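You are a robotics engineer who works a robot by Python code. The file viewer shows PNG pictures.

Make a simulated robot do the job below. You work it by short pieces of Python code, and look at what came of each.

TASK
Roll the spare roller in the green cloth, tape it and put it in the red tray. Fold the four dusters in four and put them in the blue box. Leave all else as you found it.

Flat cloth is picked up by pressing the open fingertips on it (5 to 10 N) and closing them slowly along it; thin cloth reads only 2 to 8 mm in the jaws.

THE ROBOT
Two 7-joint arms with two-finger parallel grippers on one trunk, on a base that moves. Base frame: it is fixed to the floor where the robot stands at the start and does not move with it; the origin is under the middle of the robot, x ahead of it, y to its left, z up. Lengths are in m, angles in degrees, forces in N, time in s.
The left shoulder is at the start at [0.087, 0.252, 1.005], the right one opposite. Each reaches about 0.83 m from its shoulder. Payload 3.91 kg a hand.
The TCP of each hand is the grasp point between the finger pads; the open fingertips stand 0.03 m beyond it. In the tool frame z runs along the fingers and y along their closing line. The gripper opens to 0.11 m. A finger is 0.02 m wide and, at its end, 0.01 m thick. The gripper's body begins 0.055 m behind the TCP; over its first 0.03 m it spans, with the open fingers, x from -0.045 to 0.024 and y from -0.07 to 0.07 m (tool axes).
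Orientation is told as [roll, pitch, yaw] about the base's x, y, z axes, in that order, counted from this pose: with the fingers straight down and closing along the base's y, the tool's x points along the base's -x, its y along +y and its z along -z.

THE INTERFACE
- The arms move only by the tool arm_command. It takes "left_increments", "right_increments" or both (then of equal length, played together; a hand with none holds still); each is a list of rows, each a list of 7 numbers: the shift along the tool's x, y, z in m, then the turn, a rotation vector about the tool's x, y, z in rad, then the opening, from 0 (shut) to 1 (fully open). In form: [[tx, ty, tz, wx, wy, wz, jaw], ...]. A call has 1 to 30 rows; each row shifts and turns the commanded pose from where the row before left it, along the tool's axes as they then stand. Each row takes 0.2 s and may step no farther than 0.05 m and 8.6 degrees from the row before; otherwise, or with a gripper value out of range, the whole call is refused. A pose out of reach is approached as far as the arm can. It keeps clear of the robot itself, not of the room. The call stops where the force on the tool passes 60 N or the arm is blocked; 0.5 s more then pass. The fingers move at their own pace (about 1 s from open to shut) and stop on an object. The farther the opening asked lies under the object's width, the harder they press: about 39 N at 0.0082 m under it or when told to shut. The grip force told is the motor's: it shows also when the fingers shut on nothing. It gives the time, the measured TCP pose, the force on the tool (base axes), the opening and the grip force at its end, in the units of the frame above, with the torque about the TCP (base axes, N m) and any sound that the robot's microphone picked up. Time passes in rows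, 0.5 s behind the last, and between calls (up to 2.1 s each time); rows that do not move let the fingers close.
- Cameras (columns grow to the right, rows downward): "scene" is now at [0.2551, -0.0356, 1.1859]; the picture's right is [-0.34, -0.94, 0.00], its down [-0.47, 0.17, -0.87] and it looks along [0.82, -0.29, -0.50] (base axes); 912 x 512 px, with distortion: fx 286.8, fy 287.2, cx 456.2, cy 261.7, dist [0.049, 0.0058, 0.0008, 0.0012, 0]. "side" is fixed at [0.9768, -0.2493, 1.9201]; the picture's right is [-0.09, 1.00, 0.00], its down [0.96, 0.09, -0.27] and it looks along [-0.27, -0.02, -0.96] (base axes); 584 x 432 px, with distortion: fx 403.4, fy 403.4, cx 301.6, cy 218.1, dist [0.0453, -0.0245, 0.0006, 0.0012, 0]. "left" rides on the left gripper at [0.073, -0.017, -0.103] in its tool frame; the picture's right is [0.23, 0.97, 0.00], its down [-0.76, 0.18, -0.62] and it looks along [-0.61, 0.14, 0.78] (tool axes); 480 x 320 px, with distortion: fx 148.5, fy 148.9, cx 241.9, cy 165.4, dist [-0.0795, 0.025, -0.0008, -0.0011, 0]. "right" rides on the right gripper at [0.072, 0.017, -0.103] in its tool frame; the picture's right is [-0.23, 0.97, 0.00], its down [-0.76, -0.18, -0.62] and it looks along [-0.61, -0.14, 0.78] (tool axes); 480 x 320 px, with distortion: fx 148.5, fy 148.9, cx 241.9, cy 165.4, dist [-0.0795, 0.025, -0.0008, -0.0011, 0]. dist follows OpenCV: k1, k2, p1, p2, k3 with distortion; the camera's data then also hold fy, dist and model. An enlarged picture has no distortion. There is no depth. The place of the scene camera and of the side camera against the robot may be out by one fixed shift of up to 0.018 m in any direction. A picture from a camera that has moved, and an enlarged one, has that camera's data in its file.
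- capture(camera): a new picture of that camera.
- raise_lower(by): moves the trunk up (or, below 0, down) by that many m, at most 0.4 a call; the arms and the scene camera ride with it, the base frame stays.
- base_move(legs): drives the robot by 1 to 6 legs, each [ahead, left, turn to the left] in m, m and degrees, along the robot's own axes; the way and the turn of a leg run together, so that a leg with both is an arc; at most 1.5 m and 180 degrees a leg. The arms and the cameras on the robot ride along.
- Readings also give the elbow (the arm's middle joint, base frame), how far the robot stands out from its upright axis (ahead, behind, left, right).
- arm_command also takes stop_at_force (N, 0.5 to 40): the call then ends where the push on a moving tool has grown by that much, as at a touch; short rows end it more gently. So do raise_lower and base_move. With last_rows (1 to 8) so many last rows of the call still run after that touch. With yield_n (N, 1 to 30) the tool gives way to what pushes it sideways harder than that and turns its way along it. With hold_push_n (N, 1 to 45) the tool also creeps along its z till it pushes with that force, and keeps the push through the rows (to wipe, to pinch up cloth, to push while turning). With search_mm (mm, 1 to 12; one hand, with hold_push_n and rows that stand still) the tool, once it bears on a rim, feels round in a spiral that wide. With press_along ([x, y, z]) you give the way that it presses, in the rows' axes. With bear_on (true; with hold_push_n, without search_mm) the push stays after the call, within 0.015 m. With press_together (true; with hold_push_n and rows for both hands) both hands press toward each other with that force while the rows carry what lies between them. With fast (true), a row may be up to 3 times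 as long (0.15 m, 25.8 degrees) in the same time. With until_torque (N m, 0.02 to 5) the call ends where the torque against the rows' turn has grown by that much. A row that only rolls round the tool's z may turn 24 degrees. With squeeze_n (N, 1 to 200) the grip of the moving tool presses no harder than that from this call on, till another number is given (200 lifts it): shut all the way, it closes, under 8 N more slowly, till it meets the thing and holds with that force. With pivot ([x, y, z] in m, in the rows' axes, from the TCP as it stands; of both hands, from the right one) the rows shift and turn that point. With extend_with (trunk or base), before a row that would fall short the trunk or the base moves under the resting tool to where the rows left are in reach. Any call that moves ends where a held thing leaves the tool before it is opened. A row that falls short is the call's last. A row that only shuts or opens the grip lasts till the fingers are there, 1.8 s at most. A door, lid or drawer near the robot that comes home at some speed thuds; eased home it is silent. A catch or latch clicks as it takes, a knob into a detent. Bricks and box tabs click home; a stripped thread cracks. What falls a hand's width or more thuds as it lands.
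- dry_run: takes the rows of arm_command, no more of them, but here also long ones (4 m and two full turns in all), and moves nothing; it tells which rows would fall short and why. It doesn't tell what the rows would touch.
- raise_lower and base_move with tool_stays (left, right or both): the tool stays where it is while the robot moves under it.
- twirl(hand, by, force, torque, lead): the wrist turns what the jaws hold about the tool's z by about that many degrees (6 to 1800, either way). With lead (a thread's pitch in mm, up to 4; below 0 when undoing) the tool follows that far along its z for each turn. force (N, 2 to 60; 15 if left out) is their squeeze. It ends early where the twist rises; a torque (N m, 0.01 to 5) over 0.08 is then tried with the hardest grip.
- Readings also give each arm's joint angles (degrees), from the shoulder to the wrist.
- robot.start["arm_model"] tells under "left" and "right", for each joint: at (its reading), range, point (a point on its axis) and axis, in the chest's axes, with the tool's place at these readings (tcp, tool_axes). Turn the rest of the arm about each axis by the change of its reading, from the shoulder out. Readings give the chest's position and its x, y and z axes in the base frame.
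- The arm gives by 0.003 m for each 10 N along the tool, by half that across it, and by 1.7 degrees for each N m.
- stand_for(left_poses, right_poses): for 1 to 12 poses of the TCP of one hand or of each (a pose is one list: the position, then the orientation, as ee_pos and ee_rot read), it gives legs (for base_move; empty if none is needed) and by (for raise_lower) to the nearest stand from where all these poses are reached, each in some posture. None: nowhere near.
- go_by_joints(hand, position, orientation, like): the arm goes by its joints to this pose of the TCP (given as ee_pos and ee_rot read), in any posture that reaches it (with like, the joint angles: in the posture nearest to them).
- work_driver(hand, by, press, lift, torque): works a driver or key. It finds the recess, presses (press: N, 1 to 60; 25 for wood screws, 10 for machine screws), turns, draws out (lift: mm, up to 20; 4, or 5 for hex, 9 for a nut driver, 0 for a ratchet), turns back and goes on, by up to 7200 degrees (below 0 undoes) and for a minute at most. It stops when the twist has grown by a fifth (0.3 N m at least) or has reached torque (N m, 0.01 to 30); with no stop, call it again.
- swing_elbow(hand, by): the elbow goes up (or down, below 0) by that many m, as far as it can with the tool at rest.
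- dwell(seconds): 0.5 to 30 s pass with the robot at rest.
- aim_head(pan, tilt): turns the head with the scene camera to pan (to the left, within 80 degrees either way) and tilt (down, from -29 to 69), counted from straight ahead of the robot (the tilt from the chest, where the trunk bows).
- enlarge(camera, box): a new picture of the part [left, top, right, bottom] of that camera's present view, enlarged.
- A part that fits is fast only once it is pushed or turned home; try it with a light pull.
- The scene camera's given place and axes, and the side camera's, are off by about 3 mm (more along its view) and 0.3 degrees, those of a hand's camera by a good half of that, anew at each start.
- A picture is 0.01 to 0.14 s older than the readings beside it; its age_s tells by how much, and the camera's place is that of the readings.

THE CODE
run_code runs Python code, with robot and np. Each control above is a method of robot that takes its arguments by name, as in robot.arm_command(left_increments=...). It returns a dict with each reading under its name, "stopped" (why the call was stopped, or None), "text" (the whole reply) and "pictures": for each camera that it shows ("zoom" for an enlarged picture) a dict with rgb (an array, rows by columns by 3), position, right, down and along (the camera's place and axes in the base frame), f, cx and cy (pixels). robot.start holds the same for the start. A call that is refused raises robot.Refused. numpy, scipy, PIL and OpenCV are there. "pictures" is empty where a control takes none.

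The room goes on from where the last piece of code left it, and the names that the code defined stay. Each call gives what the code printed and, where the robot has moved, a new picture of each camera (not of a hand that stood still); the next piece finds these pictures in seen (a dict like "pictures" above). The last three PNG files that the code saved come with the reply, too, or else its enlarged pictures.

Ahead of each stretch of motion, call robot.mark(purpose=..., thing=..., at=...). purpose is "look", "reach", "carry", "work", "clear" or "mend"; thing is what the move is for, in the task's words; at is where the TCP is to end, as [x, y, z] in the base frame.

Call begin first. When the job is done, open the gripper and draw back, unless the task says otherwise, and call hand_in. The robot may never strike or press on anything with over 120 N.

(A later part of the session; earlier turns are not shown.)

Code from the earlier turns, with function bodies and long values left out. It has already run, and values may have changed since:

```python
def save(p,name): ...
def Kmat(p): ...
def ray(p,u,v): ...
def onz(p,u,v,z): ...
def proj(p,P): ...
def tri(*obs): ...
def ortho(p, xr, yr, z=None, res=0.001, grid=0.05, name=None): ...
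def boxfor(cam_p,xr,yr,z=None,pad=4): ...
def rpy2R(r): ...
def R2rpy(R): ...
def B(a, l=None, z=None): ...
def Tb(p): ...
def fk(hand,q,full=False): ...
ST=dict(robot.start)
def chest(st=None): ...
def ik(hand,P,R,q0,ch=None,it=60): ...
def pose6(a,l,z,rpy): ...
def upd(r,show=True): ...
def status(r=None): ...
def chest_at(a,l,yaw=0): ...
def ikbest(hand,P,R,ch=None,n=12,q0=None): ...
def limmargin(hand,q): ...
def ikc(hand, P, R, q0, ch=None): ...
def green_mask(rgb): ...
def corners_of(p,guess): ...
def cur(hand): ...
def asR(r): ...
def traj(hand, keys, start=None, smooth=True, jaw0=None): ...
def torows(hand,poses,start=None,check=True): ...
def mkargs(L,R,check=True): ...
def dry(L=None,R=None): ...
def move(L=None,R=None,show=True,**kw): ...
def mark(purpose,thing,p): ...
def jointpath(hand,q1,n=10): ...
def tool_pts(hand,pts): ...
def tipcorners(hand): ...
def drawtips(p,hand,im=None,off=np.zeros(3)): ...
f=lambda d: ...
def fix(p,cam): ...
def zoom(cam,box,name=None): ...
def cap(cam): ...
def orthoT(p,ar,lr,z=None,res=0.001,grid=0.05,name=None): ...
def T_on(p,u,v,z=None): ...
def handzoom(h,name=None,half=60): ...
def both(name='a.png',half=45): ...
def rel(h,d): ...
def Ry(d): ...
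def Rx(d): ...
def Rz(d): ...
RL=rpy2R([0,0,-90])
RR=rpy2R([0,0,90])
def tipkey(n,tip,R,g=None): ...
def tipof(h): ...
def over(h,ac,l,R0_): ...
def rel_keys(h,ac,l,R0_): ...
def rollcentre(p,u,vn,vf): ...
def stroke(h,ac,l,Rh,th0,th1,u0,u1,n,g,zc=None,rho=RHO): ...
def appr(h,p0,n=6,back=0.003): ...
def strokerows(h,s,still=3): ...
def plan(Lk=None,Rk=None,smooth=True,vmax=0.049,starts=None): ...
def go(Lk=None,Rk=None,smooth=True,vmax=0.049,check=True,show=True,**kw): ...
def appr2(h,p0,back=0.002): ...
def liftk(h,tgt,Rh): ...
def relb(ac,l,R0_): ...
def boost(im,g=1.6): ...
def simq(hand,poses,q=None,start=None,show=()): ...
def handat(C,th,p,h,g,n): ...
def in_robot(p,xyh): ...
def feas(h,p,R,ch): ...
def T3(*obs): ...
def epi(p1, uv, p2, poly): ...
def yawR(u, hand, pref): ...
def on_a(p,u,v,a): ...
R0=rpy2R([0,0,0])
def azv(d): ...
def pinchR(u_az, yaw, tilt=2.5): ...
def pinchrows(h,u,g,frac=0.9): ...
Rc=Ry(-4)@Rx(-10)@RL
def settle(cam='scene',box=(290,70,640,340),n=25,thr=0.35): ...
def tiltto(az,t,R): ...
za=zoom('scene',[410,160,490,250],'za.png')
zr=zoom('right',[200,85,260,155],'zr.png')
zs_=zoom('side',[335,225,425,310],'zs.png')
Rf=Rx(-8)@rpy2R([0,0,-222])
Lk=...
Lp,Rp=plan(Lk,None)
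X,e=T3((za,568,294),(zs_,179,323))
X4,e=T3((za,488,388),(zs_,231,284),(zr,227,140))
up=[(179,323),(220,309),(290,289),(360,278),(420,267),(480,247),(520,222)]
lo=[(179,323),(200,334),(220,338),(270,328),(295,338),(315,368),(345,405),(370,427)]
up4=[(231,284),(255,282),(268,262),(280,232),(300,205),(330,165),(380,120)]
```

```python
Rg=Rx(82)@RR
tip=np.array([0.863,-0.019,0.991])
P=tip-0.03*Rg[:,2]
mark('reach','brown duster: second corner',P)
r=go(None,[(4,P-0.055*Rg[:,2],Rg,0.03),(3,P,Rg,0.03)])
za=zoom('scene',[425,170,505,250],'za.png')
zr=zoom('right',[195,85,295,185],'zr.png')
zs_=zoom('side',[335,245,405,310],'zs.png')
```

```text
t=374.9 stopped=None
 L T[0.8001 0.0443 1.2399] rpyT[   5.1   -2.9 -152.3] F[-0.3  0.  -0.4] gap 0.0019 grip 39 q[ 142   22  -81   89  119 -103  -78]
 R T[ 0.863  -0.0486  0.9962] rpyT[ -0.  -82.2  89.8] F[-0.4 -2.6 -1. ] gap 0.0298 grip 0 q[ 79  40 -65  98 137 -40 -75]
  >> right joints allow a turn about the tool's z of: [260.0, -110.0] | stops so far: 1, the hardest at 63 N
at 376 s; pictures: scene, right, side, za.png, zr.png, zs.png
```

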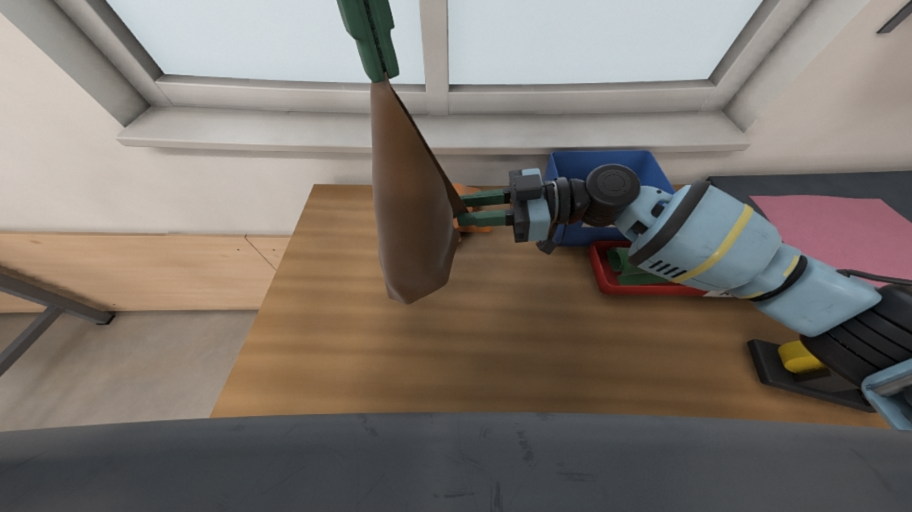

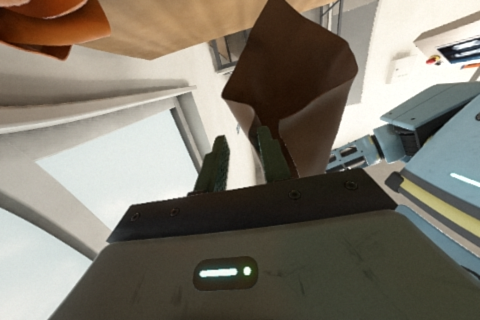

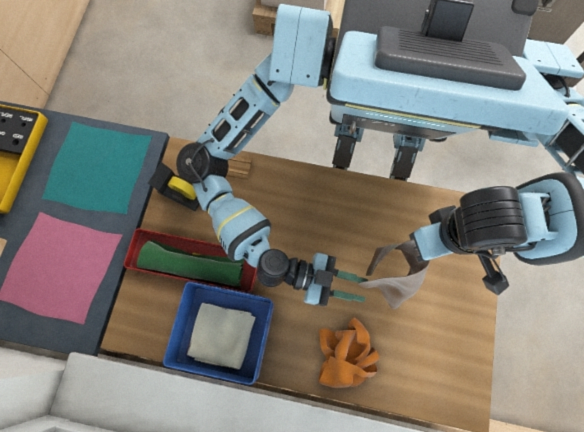

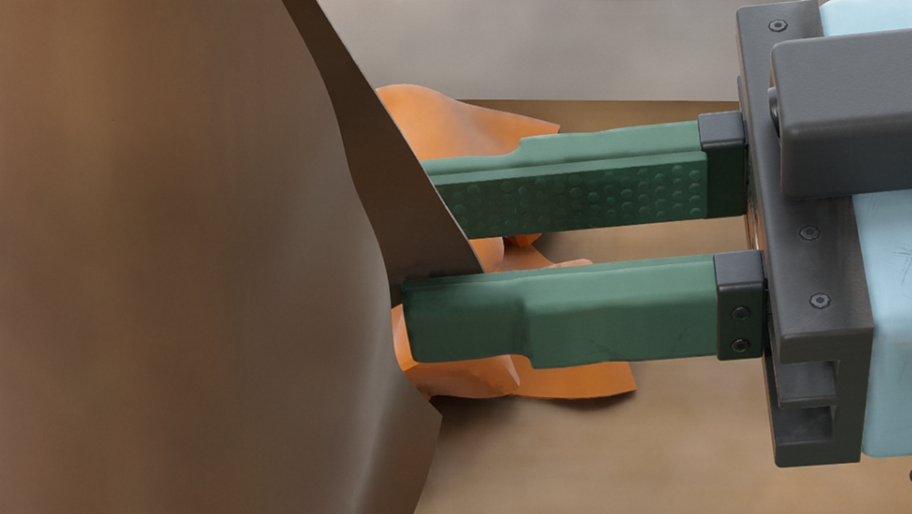

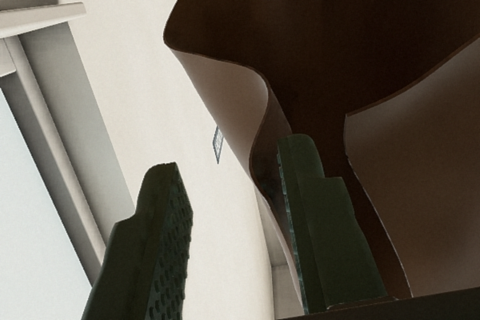

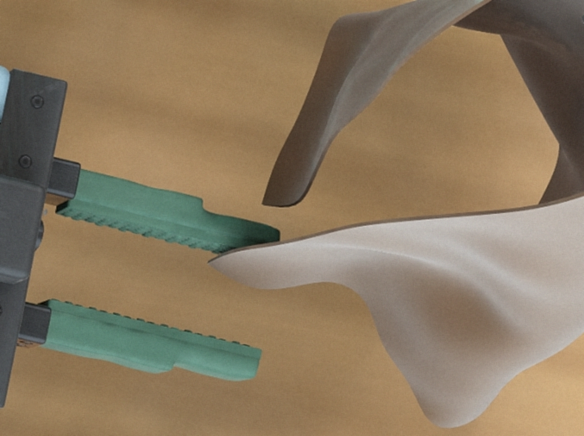

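```python
Pr,Rr=cur('right')
r=go(None,[(1,Pr+[-0.005,0.002,0],None,0.0),(1,None,None,0.0)])
if ST['right_finger_gap']>0.001 and ST['right_grasp_force']>10:
    Rf=Rx(-10)@rpy2R([0,0,-228]); RRb=Rx(15)@RR
    Lk=[tipkey(6,np.array([0.83,0.065,1.19]),Rx(-8)@rpy2R([0,0,-190]),0.0),tipkey(6,np.array([0.86,0.078,1.115]),Rf,0.0)]
    Rk=[tipkey(6,np.array([0.86,-0.10,1.06]),Rx(48)@RR,0.0),tipkey(6,np.array([0.86,-0.157,1.115]),RRb,0.0)]
    mark('work','brown duster: spread it by two corners',[0.86,-0.165,1.145])
    r=go(Lk,Rk)
```

```text
t=376.1 stopped=None
 L T[0.7999 0.0442 1.2401] rpyT[   5.1   -2.9 -152.3] F[-0.2 -0.1 -0.5] gap 0.0019 grip 39 q[ 142   22  -81   89  119 -103  -78]
 R T[ 0.8577 -0.0462  0.9963] rpyT[  0.  -82.2  89.9] F[-0.5 -2.5 -1.1] gap 0.0019 grip 39 q[ 79  40 -66  99 137 -39 -74]
  >> right joints allow a turn about the tool's z of: [260.0, -110.0] | stops so far: 1, the hardest at 63 N
t=379.8 stopped=None
 L T[0.8604 0.0834 1.1441] rpyT[  6.7   7.4 132.4] F[-0.3  0.  -0.4] gap 0.0019 grip 39 q[ 124   28  -76   92  104 -100 -161]
 R T[ 0.8608 -0.1655  1.1444] rpyT[  0.1 -14.7  89.8] F[-0.1 -0.6 -1.1] gap 0.0019 grip 39 q[132  39 -87  96 113 -90 -30]
  >> left joints allow a turn about the tool's z of: [10.0, -360.0] | right joints allow a turn about the tool's z of: [220.0, -140.0] | stops so far: 1, the hardest at 63 N
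at 380 s; pictures: scene, right, left, side
```

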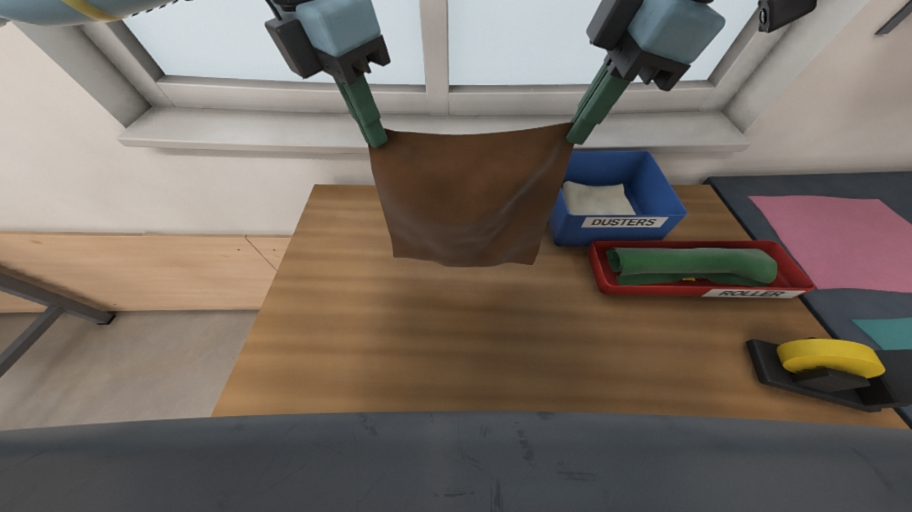

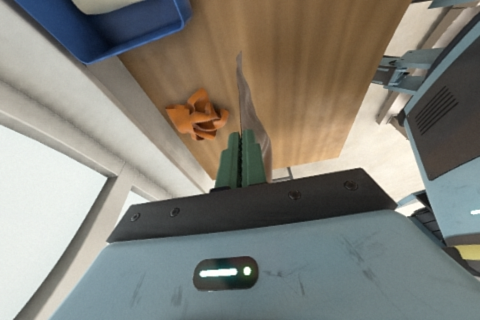

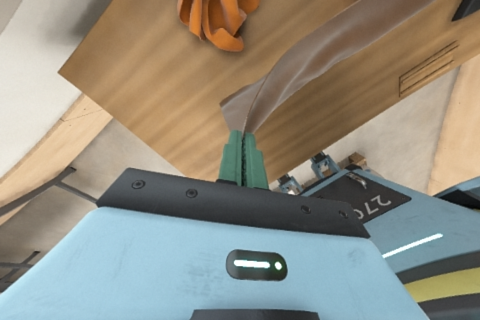

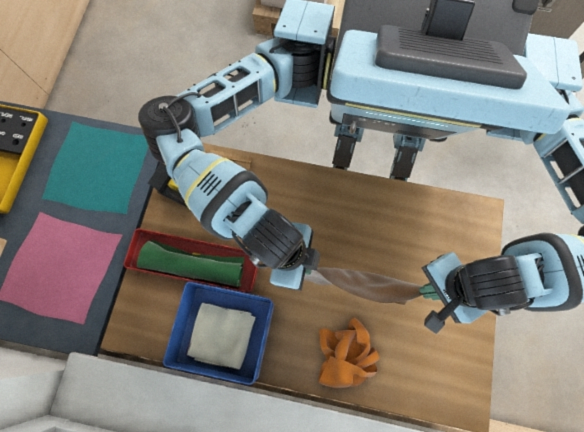

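```python
za=zoom('scene',[330,90,650,330],'za.png')
zs_=zoom('side',[285,240,445,330],'zs.png')
```

```text
at 382 s; pictures: za.png, zs.png
```

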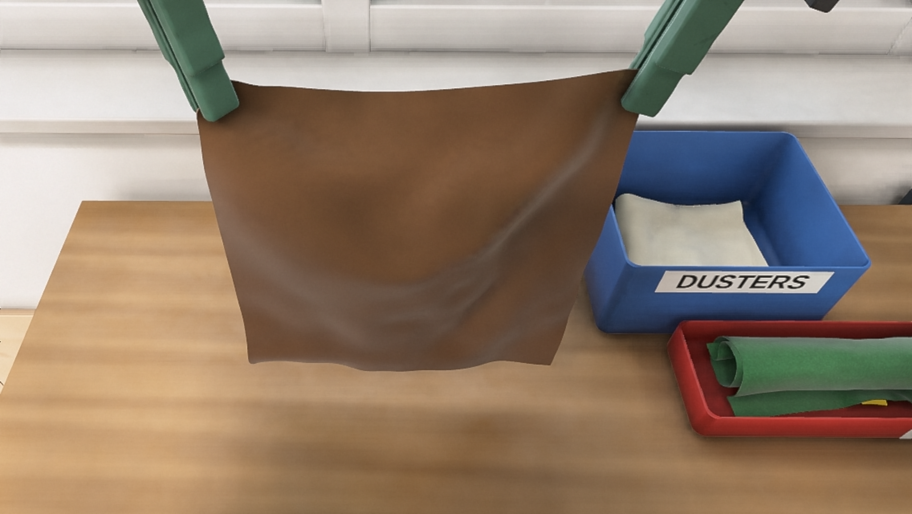

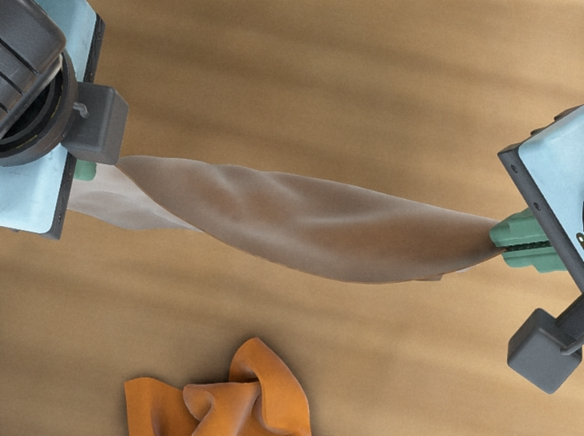

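```python
Rf2=Rx(-10)@rpy2R([0,0,-236])
path=[(2,0.852,1.08),(4,0.768,0.99),(5,0.67,0.907)]
Lk=[tipkey(n,np.array([a_,0.083,z_+0.005]),Rq_) for (n,a_,z_),Rq_ in zip(path,[Rf,Rf2,Rf2])]
Rk=[tipkey(n,np.array([a_,-0.162,z_]),RRb) for n,a_,z_ in path]
mark('work','brown duster: first fold',[0.67,0.088,0.94])
r=go(Lk,Rk)
za=zoom('scene',[340,230,640,410],'za.png')
zs_=zoom('side',[270,180,450,320],'zs.png')
```

```text
t=385.0 stopped=None
 L T[0.6695 0.0875 0.9418] rpyT[  5.5   8.3 124.5] F[-0.4  0.1 -0.3] gap 0.0019 grip 40 q[ 104   40  -88  139   80  -83 -138]
 R T[ 0.6696 -0.1691  0.9355] rpyT[  0.1 -15.5  90.2] F[ 0.1 -0.8 -0.4] gap 0.0019 grip 38 q[ 114   55 -101  143   82  -68   -1]
  >> left joints allow a turn about the tool's z of: [30.0, -310.0] | right joints allow a turn about the tool's z of: [170.0, -170.0] | stops so far: 1, the hardest at 63 N
at 385 s; pictures: scene, right, left, side, za.png, zs.png
```

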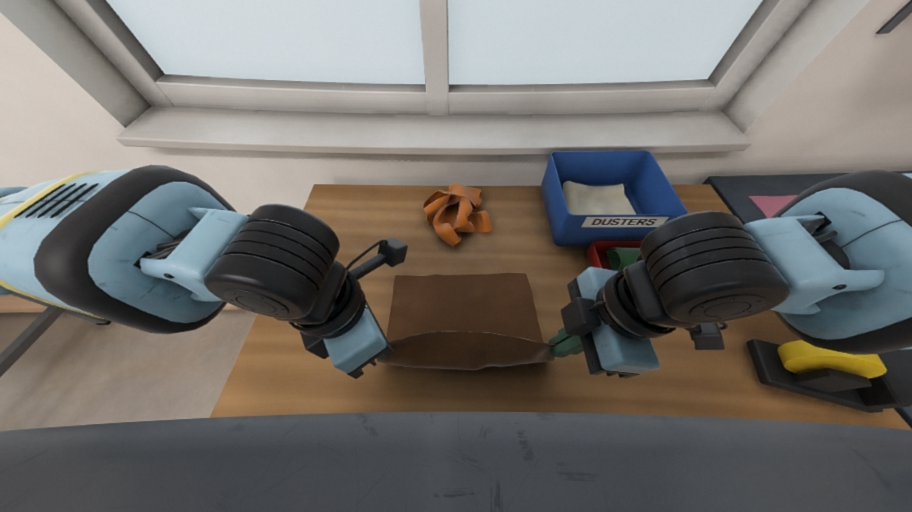

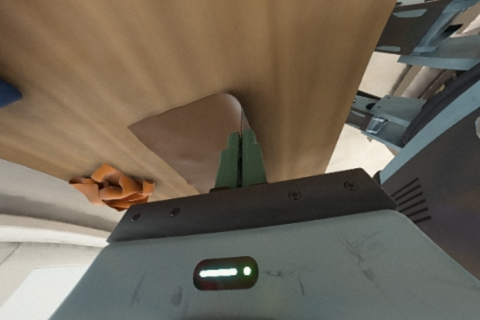

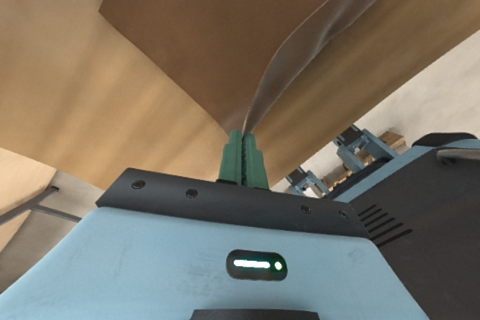

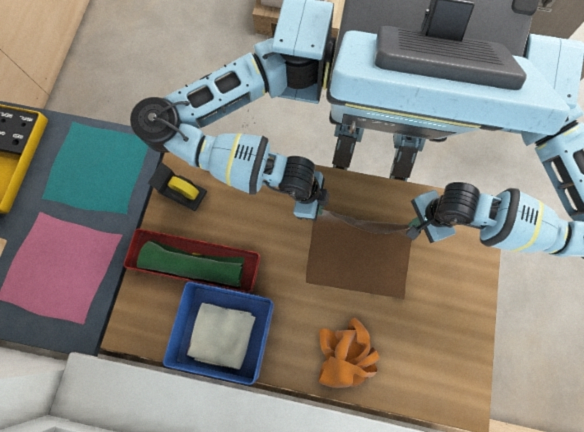

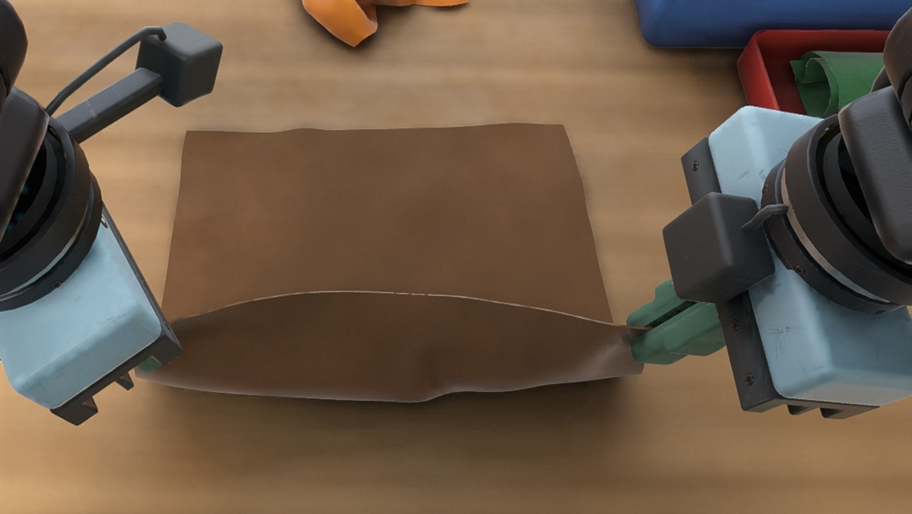

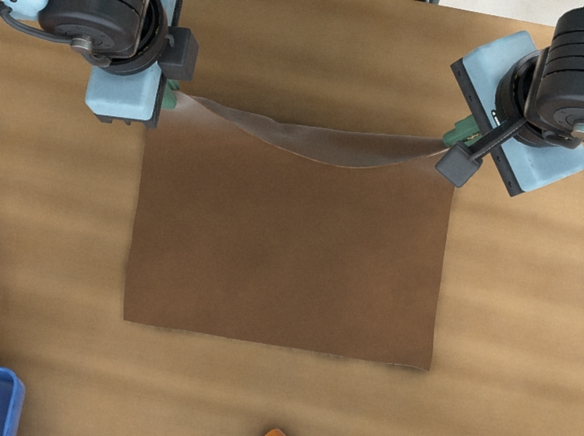

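```python
FL,e1=T3((za,187,131),(zs_,430,371)); FR,e2=T3((za,563,125),(zs_,124,320)); print(FL,e1,FR,e2)
```

```text
[0.8445 0.1048 0.8227] [0.0004, 0.0004] [ 0.8536 -0.1615  0.8195] [0.0004, 0.0004]
at 385 s; pictures: none, as the robot has not moved
```

```python
Rf3=Rx(-10)@rpy2R([0,0,-228])
Lk=[tipkey(3,np.array([0.733,0.088,0.919]),Rf2),tipkey(3,np.array([0.792,0.091,0.888]),Rf3),tipkey(2,np.array([0.818,0.092,0.854]),Rf3),tipkey(2,np.array([0.825,0.092,0.834]),Rf3)]
Rk=[tipkey(3,np.array([0.735,-0.160,0.915]),RRb),tipkey(3,np.array([0.795,-0.158,0.885]),RRb),tipkey(2,np.array([0.821,-0.157,0.853]),RRb),tipkey(2,np.array([0.828,-0.157,0.834]),RRb)]
mark('work','brown duster: first fold',[0.825,0.097,0.864])
r=go(Lk,Rk)
za=zoom('scene',[370,225,610,365],'za.png')
zs_=zoom('side',[270,205,440,330],'zs.png')
```

```text
t=387.8 stopped=None
 L T[0.8258 0.0978 0.8636] rpyT[  6.7   7.5 132.2] F[-0.4  0.  -0.3] gap 0.0019 grip 39 q[  99   36  -90  105   79  -75 -159]
 R T[ 0.8283 -0.1648  0.8638] rpyT[ -0.2 -14.8  90.2] F[-0.2 -0.6  1.5] gap 0.0019 grip 39 q[ 108   43 -102  107   87  -62  -26]
  >> left joints allow a turn about the tool's z of: [10.0, -350.0] | right joints allow a turn about the tool's z of: [200.0, -140.0] | stops so far: 1, the hardest at 63 N
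at 388 s; pictures: scene, right, left, side, za.png, zs.png
```

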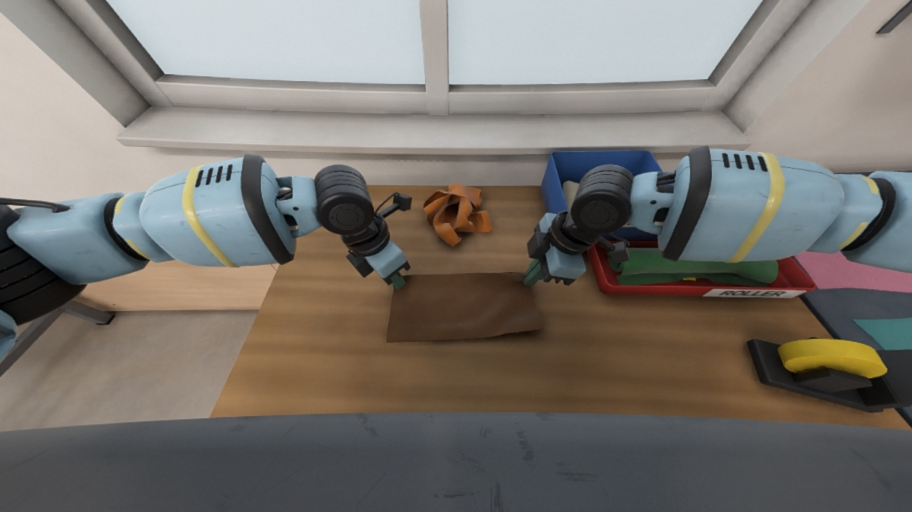

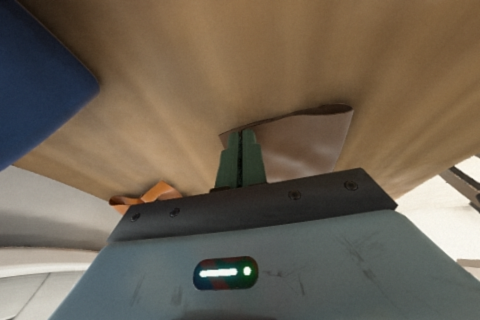

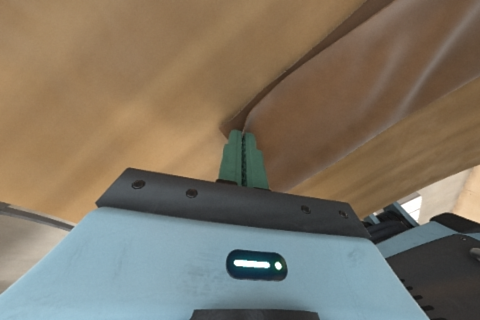

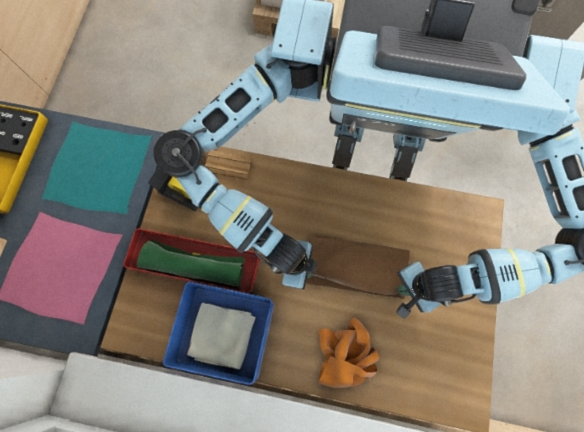

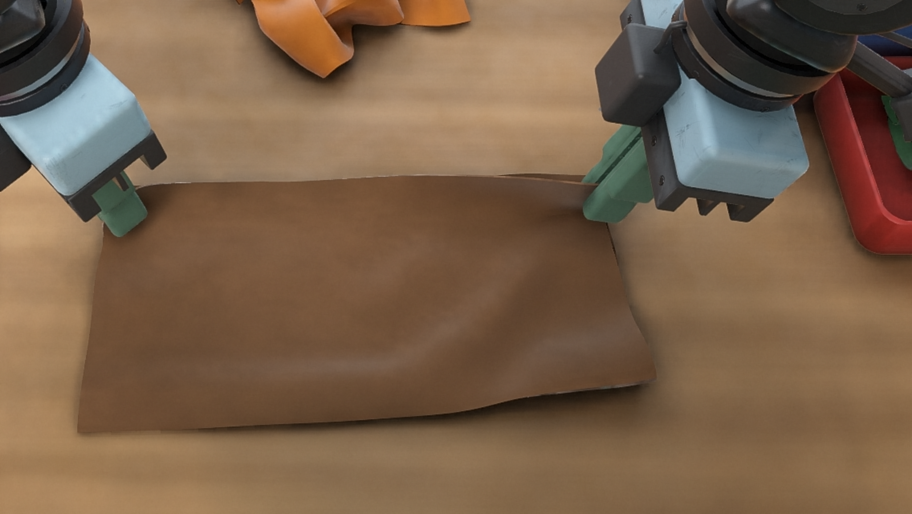

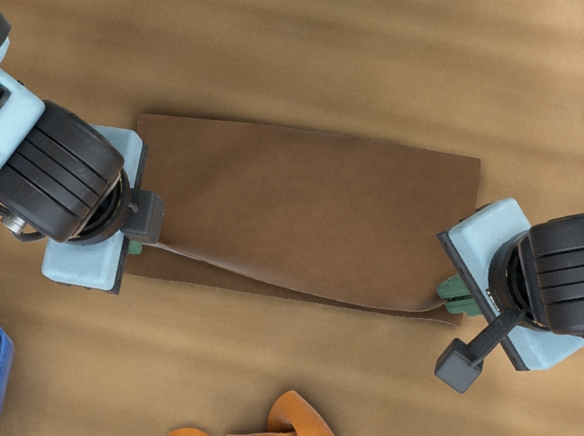

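```python
Pl,Rl=cur('left'); Pr,Rr=cur('right')
Lk=[(2,Pl+[0.007,0.006,0.002],None,0.03),(2,Pl+[0.014,0.012,0.04],None,0.036),(9,np.array([0.78,0.0,0.935]),Rx(-10)@rpy2R([0,0,-158]),0.036),(9,np.array([0.73,-0.115,0.905]),Rc,0.036)]
Rk=[(2,Pr+[0.008,0,0.002],None,0.03),(2,Pr+[0.012,-0.008,0.045],None,0.04),(9,np.array([0.785,-0.30,1.03]),Rx(60)@RR,0.055),(9,np.array([0.785,-0.30,1.03]),Rx(60)@RR,0.055)]
mark('reach','brown duster: crease',[0.73,-0.115,0.905])
r=go(Lk,Rk)
za=zoom('scene',[370,225,610,365],'za.png')
zl=zoom('left',[150,70,330,190],'zl.png')
zs_=zoom('side',[280,220,440,330],'zs.png')
```

```text
t=392.8 stopped=None
 L T[ 0.7309 -0.1163  0.905 ] rpyT[  3.9  -9.8 -90.3] F[-0.4  0.3  0.1] gap 0.0358 grip 0 q[ 97   3 -86 103  68 -88   8]
 R T[ 0.7851 -0.2997  1.0297] rpyT[  0.  -59.7  89.7] F[-0.1 -2.1 -0.9] gap 0.0560 grip 0 q[102  81 -82 111 144 -62 -77]
  >> left joints allow a turn about the tool's z of: [180.0, -180.0] | right joints allow a turn about the tool's z of: [250.0, -90.0] | stops so far: 1, the hardest at 63 N
at 393 s; pictures: scene, right, left, side, za.png, zl.png, zs.png
```

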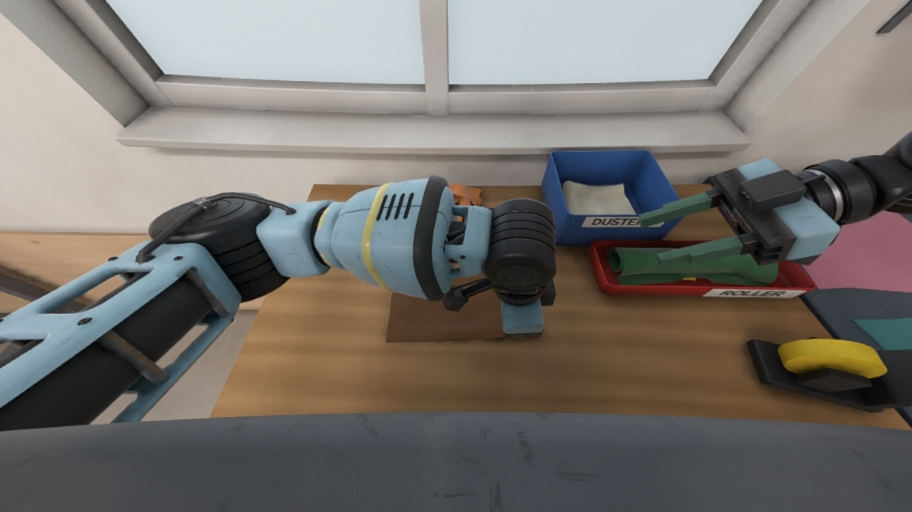

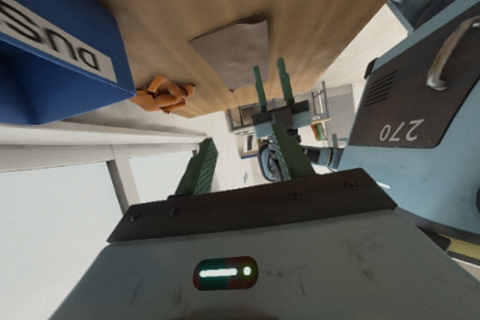

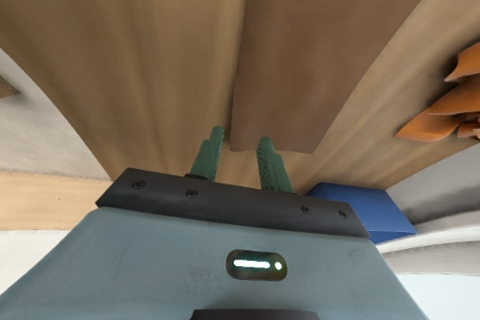

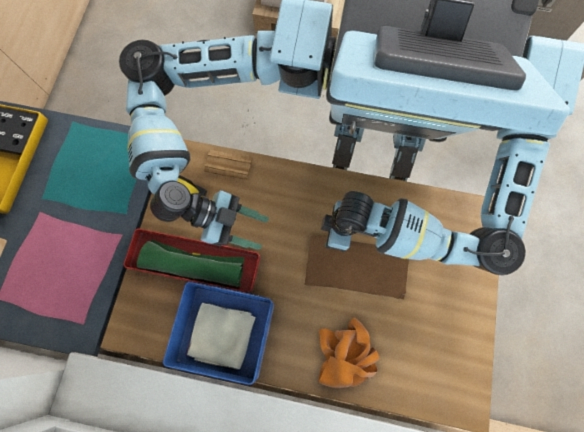

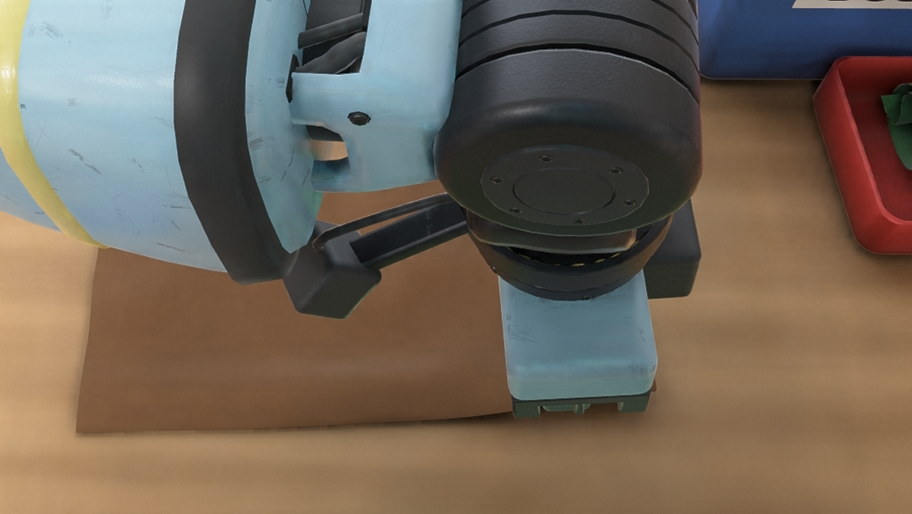

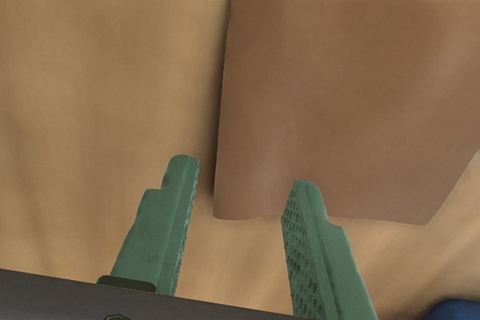

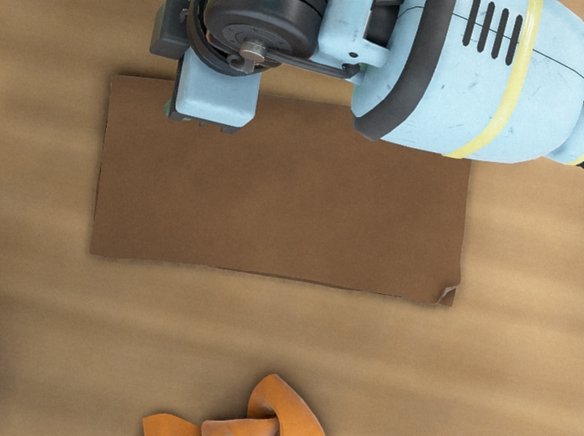

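```python
for uv in [(222,70),(219,120),(216,160),(213,215)]: print(T_on(zl,*uv,0.829))
print(T_on(zs_,111,76,0.83), Tb(np.array(ST['left_elbow'])))
```

```text
[ 0.718  -0.0957  0.829 ]
[ 0.7209 -0.1185  0.829 ]
[ 0.7234 -0.1406  0.829 ]
[ 0.7284 -0.1788  0.829 ]
[ 0.7265 -0.1739  0.83  ] [0.7349 0.2232 1.0641]
at 393 s; pictures: none, as the robot has not moved
```

```python
Rc2=Rz(5)@Rc
tip=np.array([0.7325,-0.132,0.8255])
mark('reach','brown duster: crease',tip-0.03*Rc2[:,2])
r=go([tipkey(2,tip+[-0.001,0.002,0.018],Rc2,0.036),tipkey(2,tip,Rc2,0.036)],None)
r=move(traj('left',[(1,None,None,0.036)])+pinchrows('left',azv(5),0.036,0.8),None,hold_push_n=5)
zl=zoom('left',[170,60,310,180],'zl.png')
if ST['left_finger_gap']>0.0015 and ST['left_grasp_force']>12:
    Rh=Rx(-30)@RL
    tip=np.array([0.785,-0.105,1.0])
    mark('work','brown duster: lift its end for the second fold',tip-0.03*Rh[:,2])
    r=go([tipkey(3,np.array([0.755,-0.128,0.89]),Rx(-15)@RL,0.0),tipkey(4,tip,Rh,0.0)],None)
```

```text
t=393.9 stopped=None
 L T[ 0.7298 -0.1263  0.8548] rpyT[  3.8 -10.2 -86.1] F[-0.5 -0.3  0.3] gap 0.0358 grip 0 q[ 93   1 -91 100  63 -83  12]
 R T[ 0.785  -0.2996  1.0298] rpyT[  0.  -59.7  89.7] F[-0.2 -2.1 -0.9] gap 0.0560 grip 0 q[102  81 -82 111 144 -62 -77]
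  >> left joints allow a turn about the tool's z of: [190.0, -190.0] | stops so far: 1, the hardest at 63 N
t=396.2 stopped=None
 L T[ 0.7441 -0.1253  0.857 ] rpyT[  4.1 -10.  -85.9] F[-0.3  0.7  3.1] gap 0.0019 grip 39 q[ 93   2 -90  97  63 -83  10]
 R T[ 0.7849 -0.2994  1.0298] rpyT[  0.  -59.7  89.7] F[-0.3 -2.  -0.9] gap 0.0560 grip 0 q[102  81 -82 111 144 -62 -77]
  >> left joints allow a turn about the tool's z of: [190.0, -190.0] | stops so far: 1, the hardest at 63 N
t=398.2 stopped=None
 L T[ 0.7849 -0.0894  1.0244] rpyT[  0.2 -30.1 -89.9] F[-0.9 -0.2 -0.3] gap 0.0019 grip 40 q[ 99  15 -69 106  82 -80  -3]
 R T[ 0.785  -0.2999  1.0296] rpyT[  0.1 -59.7  89.7] F[-0.4 -1.9 -0.8] gap 0.0560 grip 0 q[102  81 -82 111 144 -62 -77]
  >> left joints allow a turn about the tool's z of: [170.0, -190.0] | stops so far: 1, the hardest at 63 N
at 399 s; pictures: scene, left, side, zl.png
```

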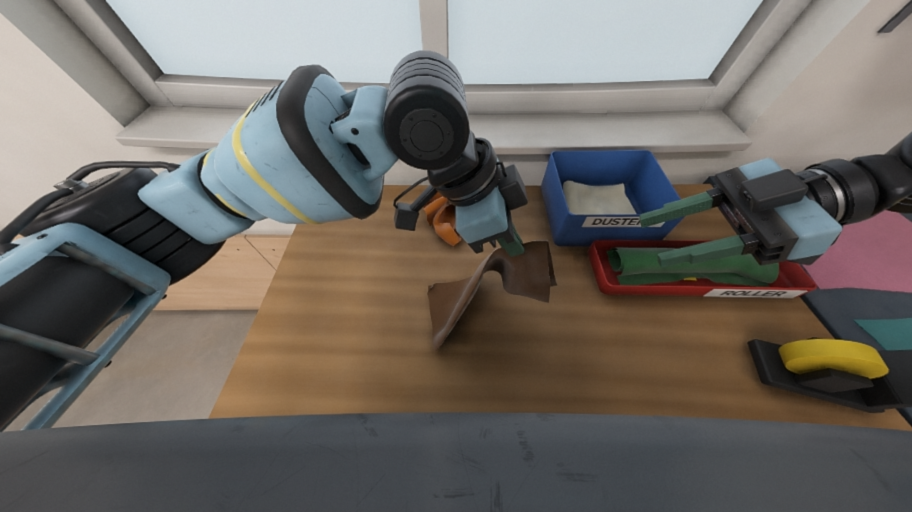

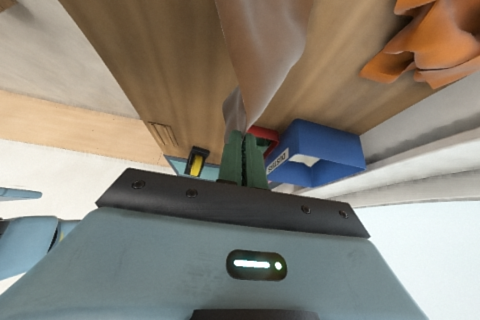

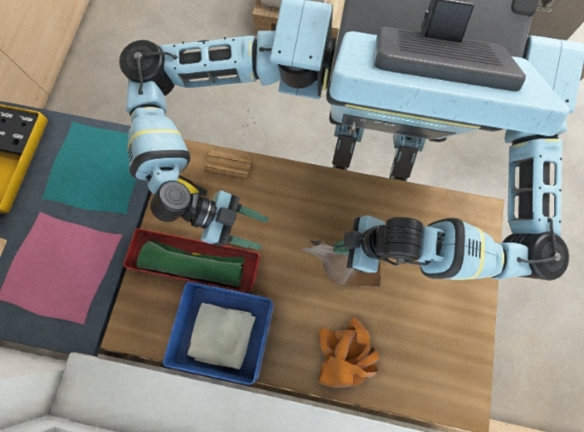

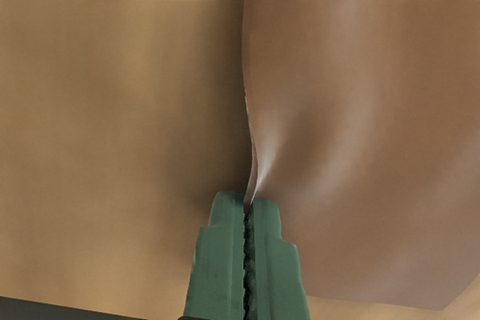

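```python
za=zoom('scene',[490,215,600,305],'za.png')
zr=zoom('right',[205,55,285,155],'zr.png')
zs_=zoom('side',[295,228,351,270],'zs.png')
```

```text
at 400 s; pictures: za.png, zr.png, zs.png
```

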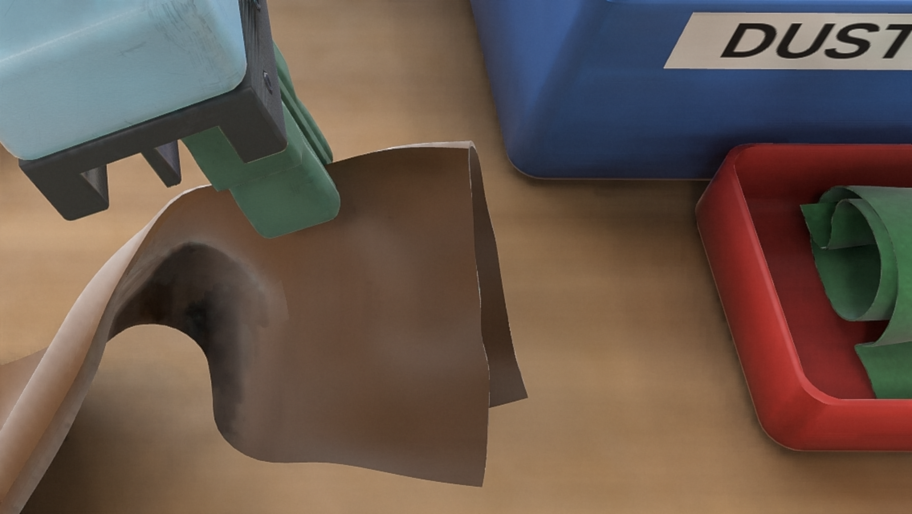

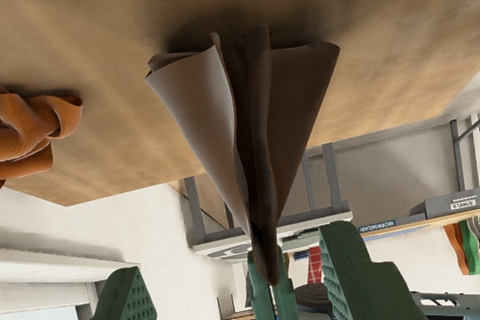

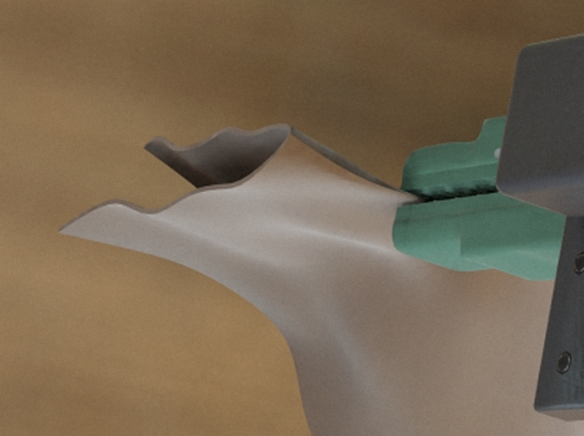

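```python
Pk,e=T3((za,472,143),(zs_,290,127),(zr,272,285)); print('crease end',Pk,e)
Pf,e=T3((za,527,398),(zs_,59,233),(zr,214,34)); print('far corner',Pf,e)
Pn,e=T3((za,482,486),(zs_,145,147),(zr,264,24)); print('near corner',Pn,e)
polyN=[(290,127),(265,128),(248,133),(230,129),(205,140),(185,150),(160,139),(145,147)]
polyF=[(290,127),(272,155),(240,183),(200,189),(155,211),(112,202),(85,214),(59,233)]
for uv in [(471,200),(478,280),(487,360),(488,420)]: print('N',epi(za,uv,zs_,polyN))
for uv in [(484,190),(497,250),(507,310),(515,360)]: print('F',epi(za,uv,zs_,polyF))
```

```text
crease end [ 0.7758 -0.1395  1.0212] [0.0006, 0.0005, 0.0002]
far corner [ 0.7819 -0.1891  0.897 ] [0.0008, 0.003, 0.0024]
near corner [ 0.756  -0.1728  0.8909] [0.0008, 0.0019, 0.0013]
N (array([ 0.773 , -0.1439,  1.0034]), np.float64(0.0))
N (array([ 0.7686, -0.152 ,  0.976 ]), np.float64(0.0))
N (array([ 0.7672, -0.1635,  0.9402]), np.float64(0.0))
N (array([ 0.7613, -0.1686,  0.9183]), np.float64(0.0))
F (array([ 0.7858, -0.1527,  0.9907]), np.float64(0.0001))
F (array([ 0.7867, -0.1634,  0.9637]), np.float64(0.0))
F (array([ 0.7835, -0.1719,  0.94  ]), np.float64(0.0))
F (array([ 0.7808, -0.1797,  0.9184]), np.float64(0.0))
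at 400 s; pictures: none, as the robot has not moved
```

```python
Rg=Rx(72)@RR
tip=np.array([0.777,-0.137,0.945])
P=tip-0.03*Rg[:,2]
mark('reach','brown duster: both layers of its end',P)
r=go(None,[(3,P-0.065*Rg[:,2],Rg,0.055),(3,P,Rg,0.055)])
za=zoom('scene',[490,215,610,315],'za.png')
zr=zoom('right',[180,70,300,190],'zr.png')
```

```text
t=402.2 stopped=None
 L T[ 0.7848 -0.0896  1.0245] rpyT[  0.2 -30.  -89.9] F[-1.1  0.2 -0.2] gap 0.0019 grip 39 q[ 99  15 -69 106  82 -80  -3]
 R T[ 0.7769 -0.1651  0.9551] rpyT[ -0.5 -72.   90.5] F[-0.5 -2.3 -0.8] gap 0.0560 grip 0 q[ 87  66 -84 115 148 -38 -88]
  >> right joints allow a turn about the tool's z of: [270.0, -100.0] | stops so far: 1, the hardest at 63 N
at 402 s; pictures: scene, right, side, za.png, zr.png
```

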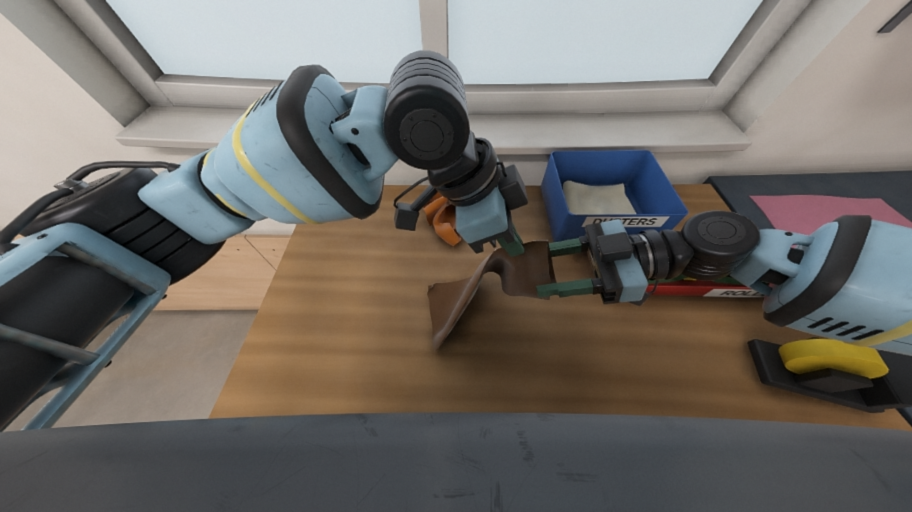

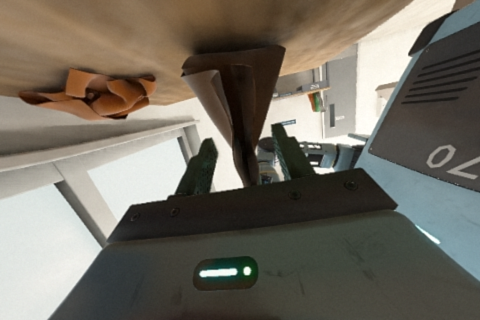

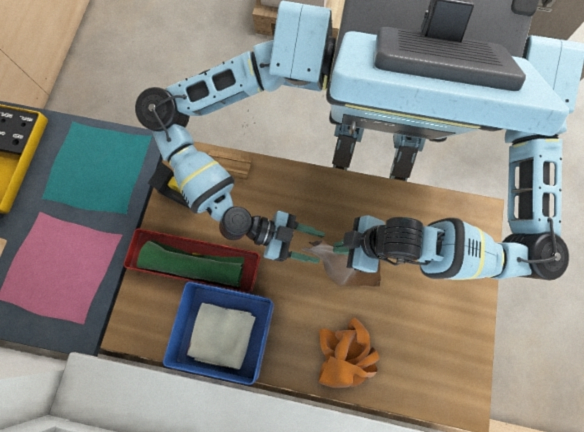

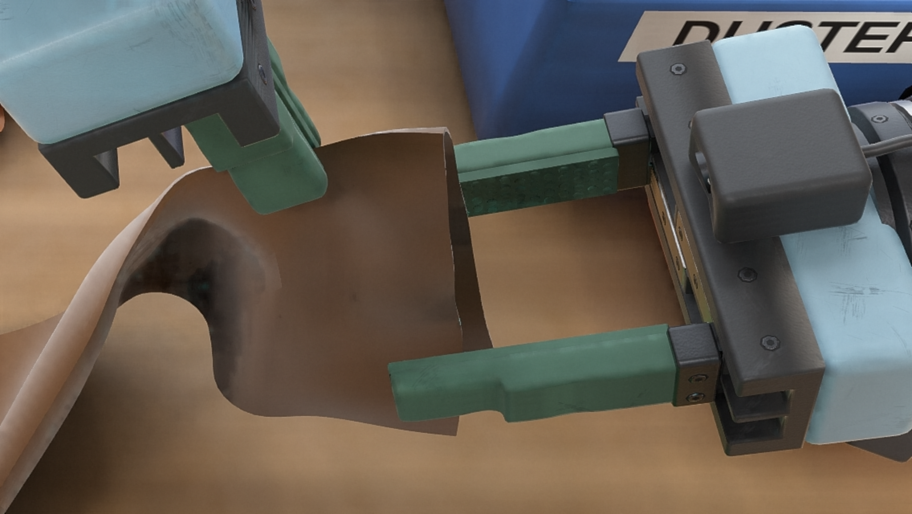

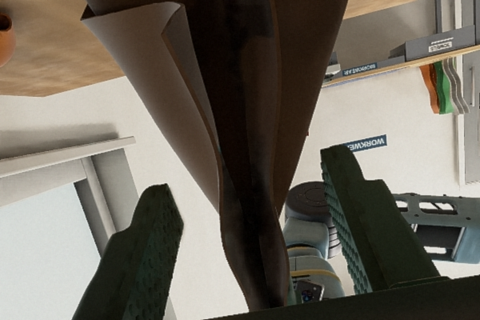

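```python
r=go(None,[(1,None,None,0.0),(1,None,None,0.0)])
if ST['right_finger_gap']>0.0015 and ST['right_grasp_force']>10:
    Pl,Rl=cur('left'); Pr,Rr=cur('right')
    Lk=[(1,Pl,None,0.03),(3,Pl+np.array([0,0.06,0.045]),Rl,0.034),(7,np.array([0.82,0.13,1.07]),Rx(-25)@RL,0.034),(10,np.array([0.88,0.14,1.03]),Rx(-25)@RL,0.034)]
    Rk=[(1,Pr,None,0.0),(3,Pr+np.array([0,0.0,0.03]),Rx(62)@RR,0.0),(7,np.array([0.80,-0.17,1.13]),Rx(20)@rpy2R([0,0,72]),0.0),(10,np.array([0.95,-0.225,1.22]),R0,0.0)]
    mark('carry','brown duster',[0.95,-0.225,1.22])
    r=go(Lk,Rk)
```

```text
t=403.3 stopped=None
 L T[ 0.785  -0.0894  1.0243] rpyT[  0.2 -30.  -89.8] F[-1.2  0.2 -0.2] gap 0.0019 grip 39 q[ 99  15 -69 106  82 -80  -3]
 R T[ 0.7769 -0.165   0.9551] rpyT[ -0.5 -72.   90.5] F[-0.4 -2.3 -0.6] gap 0.0026 grip 40 q[ 87  66 -84 115 148 -38 -88]
  >> left_mean force: [-1.07, 0.15, -0.21] | right_mean force: [-0.45, -2.29, -0.76] | right joints allow a turn about the tool's z of: [270.0, -100.0] | stops so far: 1, the hardest at 63 N
t=408.6 stopped=None
 L T[0.8812 0.1394 1.0285] rpyT[ -0.2 -25.1 -90.1] F[-0.6  0.1 -0.3] gap 0.0330 grip 0 q[ 97  40 -60  98  94 -90 -36]
 R T[ 0.9506 -0.2264  1.2192] rpyT[0.2 0.1 0.1] F[-0.3 -0.1 -0.6] gap 0.0026 grip 39 q[ 148   23 -109   59  119 -102   34]
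  >> left joints allow a turn about the tool's z of: [130.0, -210.0] | right joints allow a turn about the tool's z of: [150.0, -210.0] | stops so far: 1, the hardest at 63 N
at 409 s; pictures: scene, right, left, side
```

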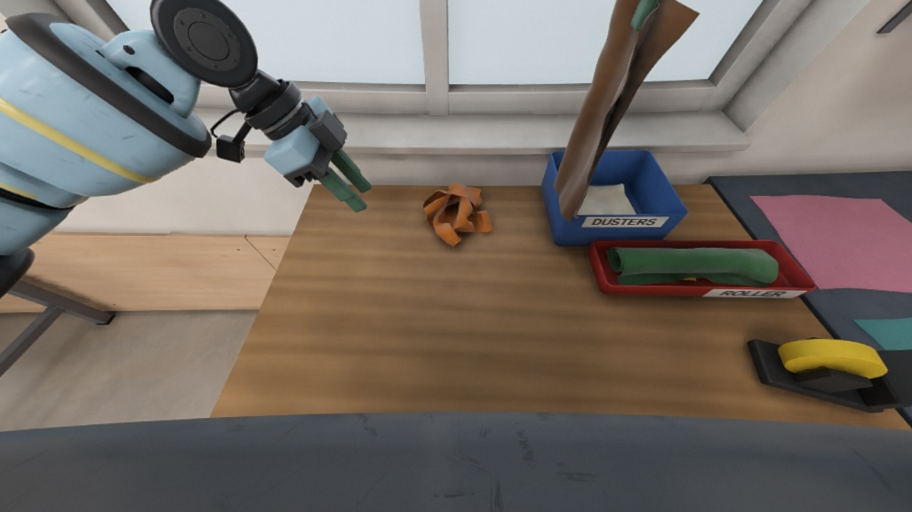

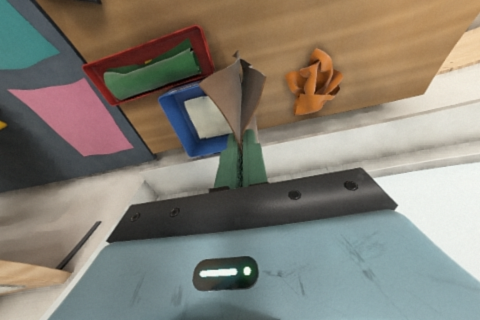

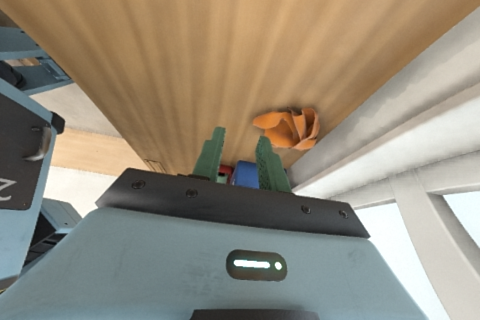

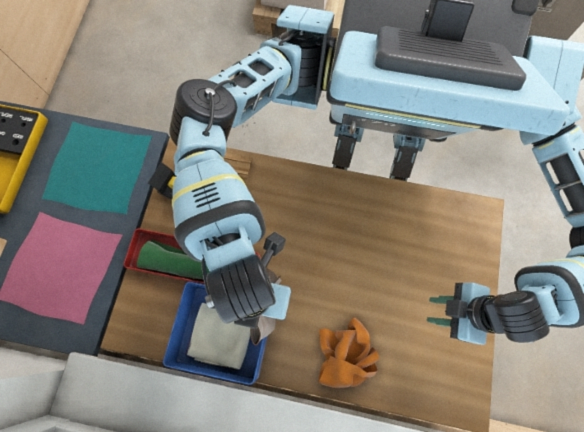

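```python
za=zoom('scene',[500,0,720,240],'za.png')
zr=zoom('right',[190,45,280,150],'zr.png')
zs_=zoom('side',[175,280,305,390],'zs.png')
```

```text
at 410 s; pictures: za.png, zr.png, zs.png
```

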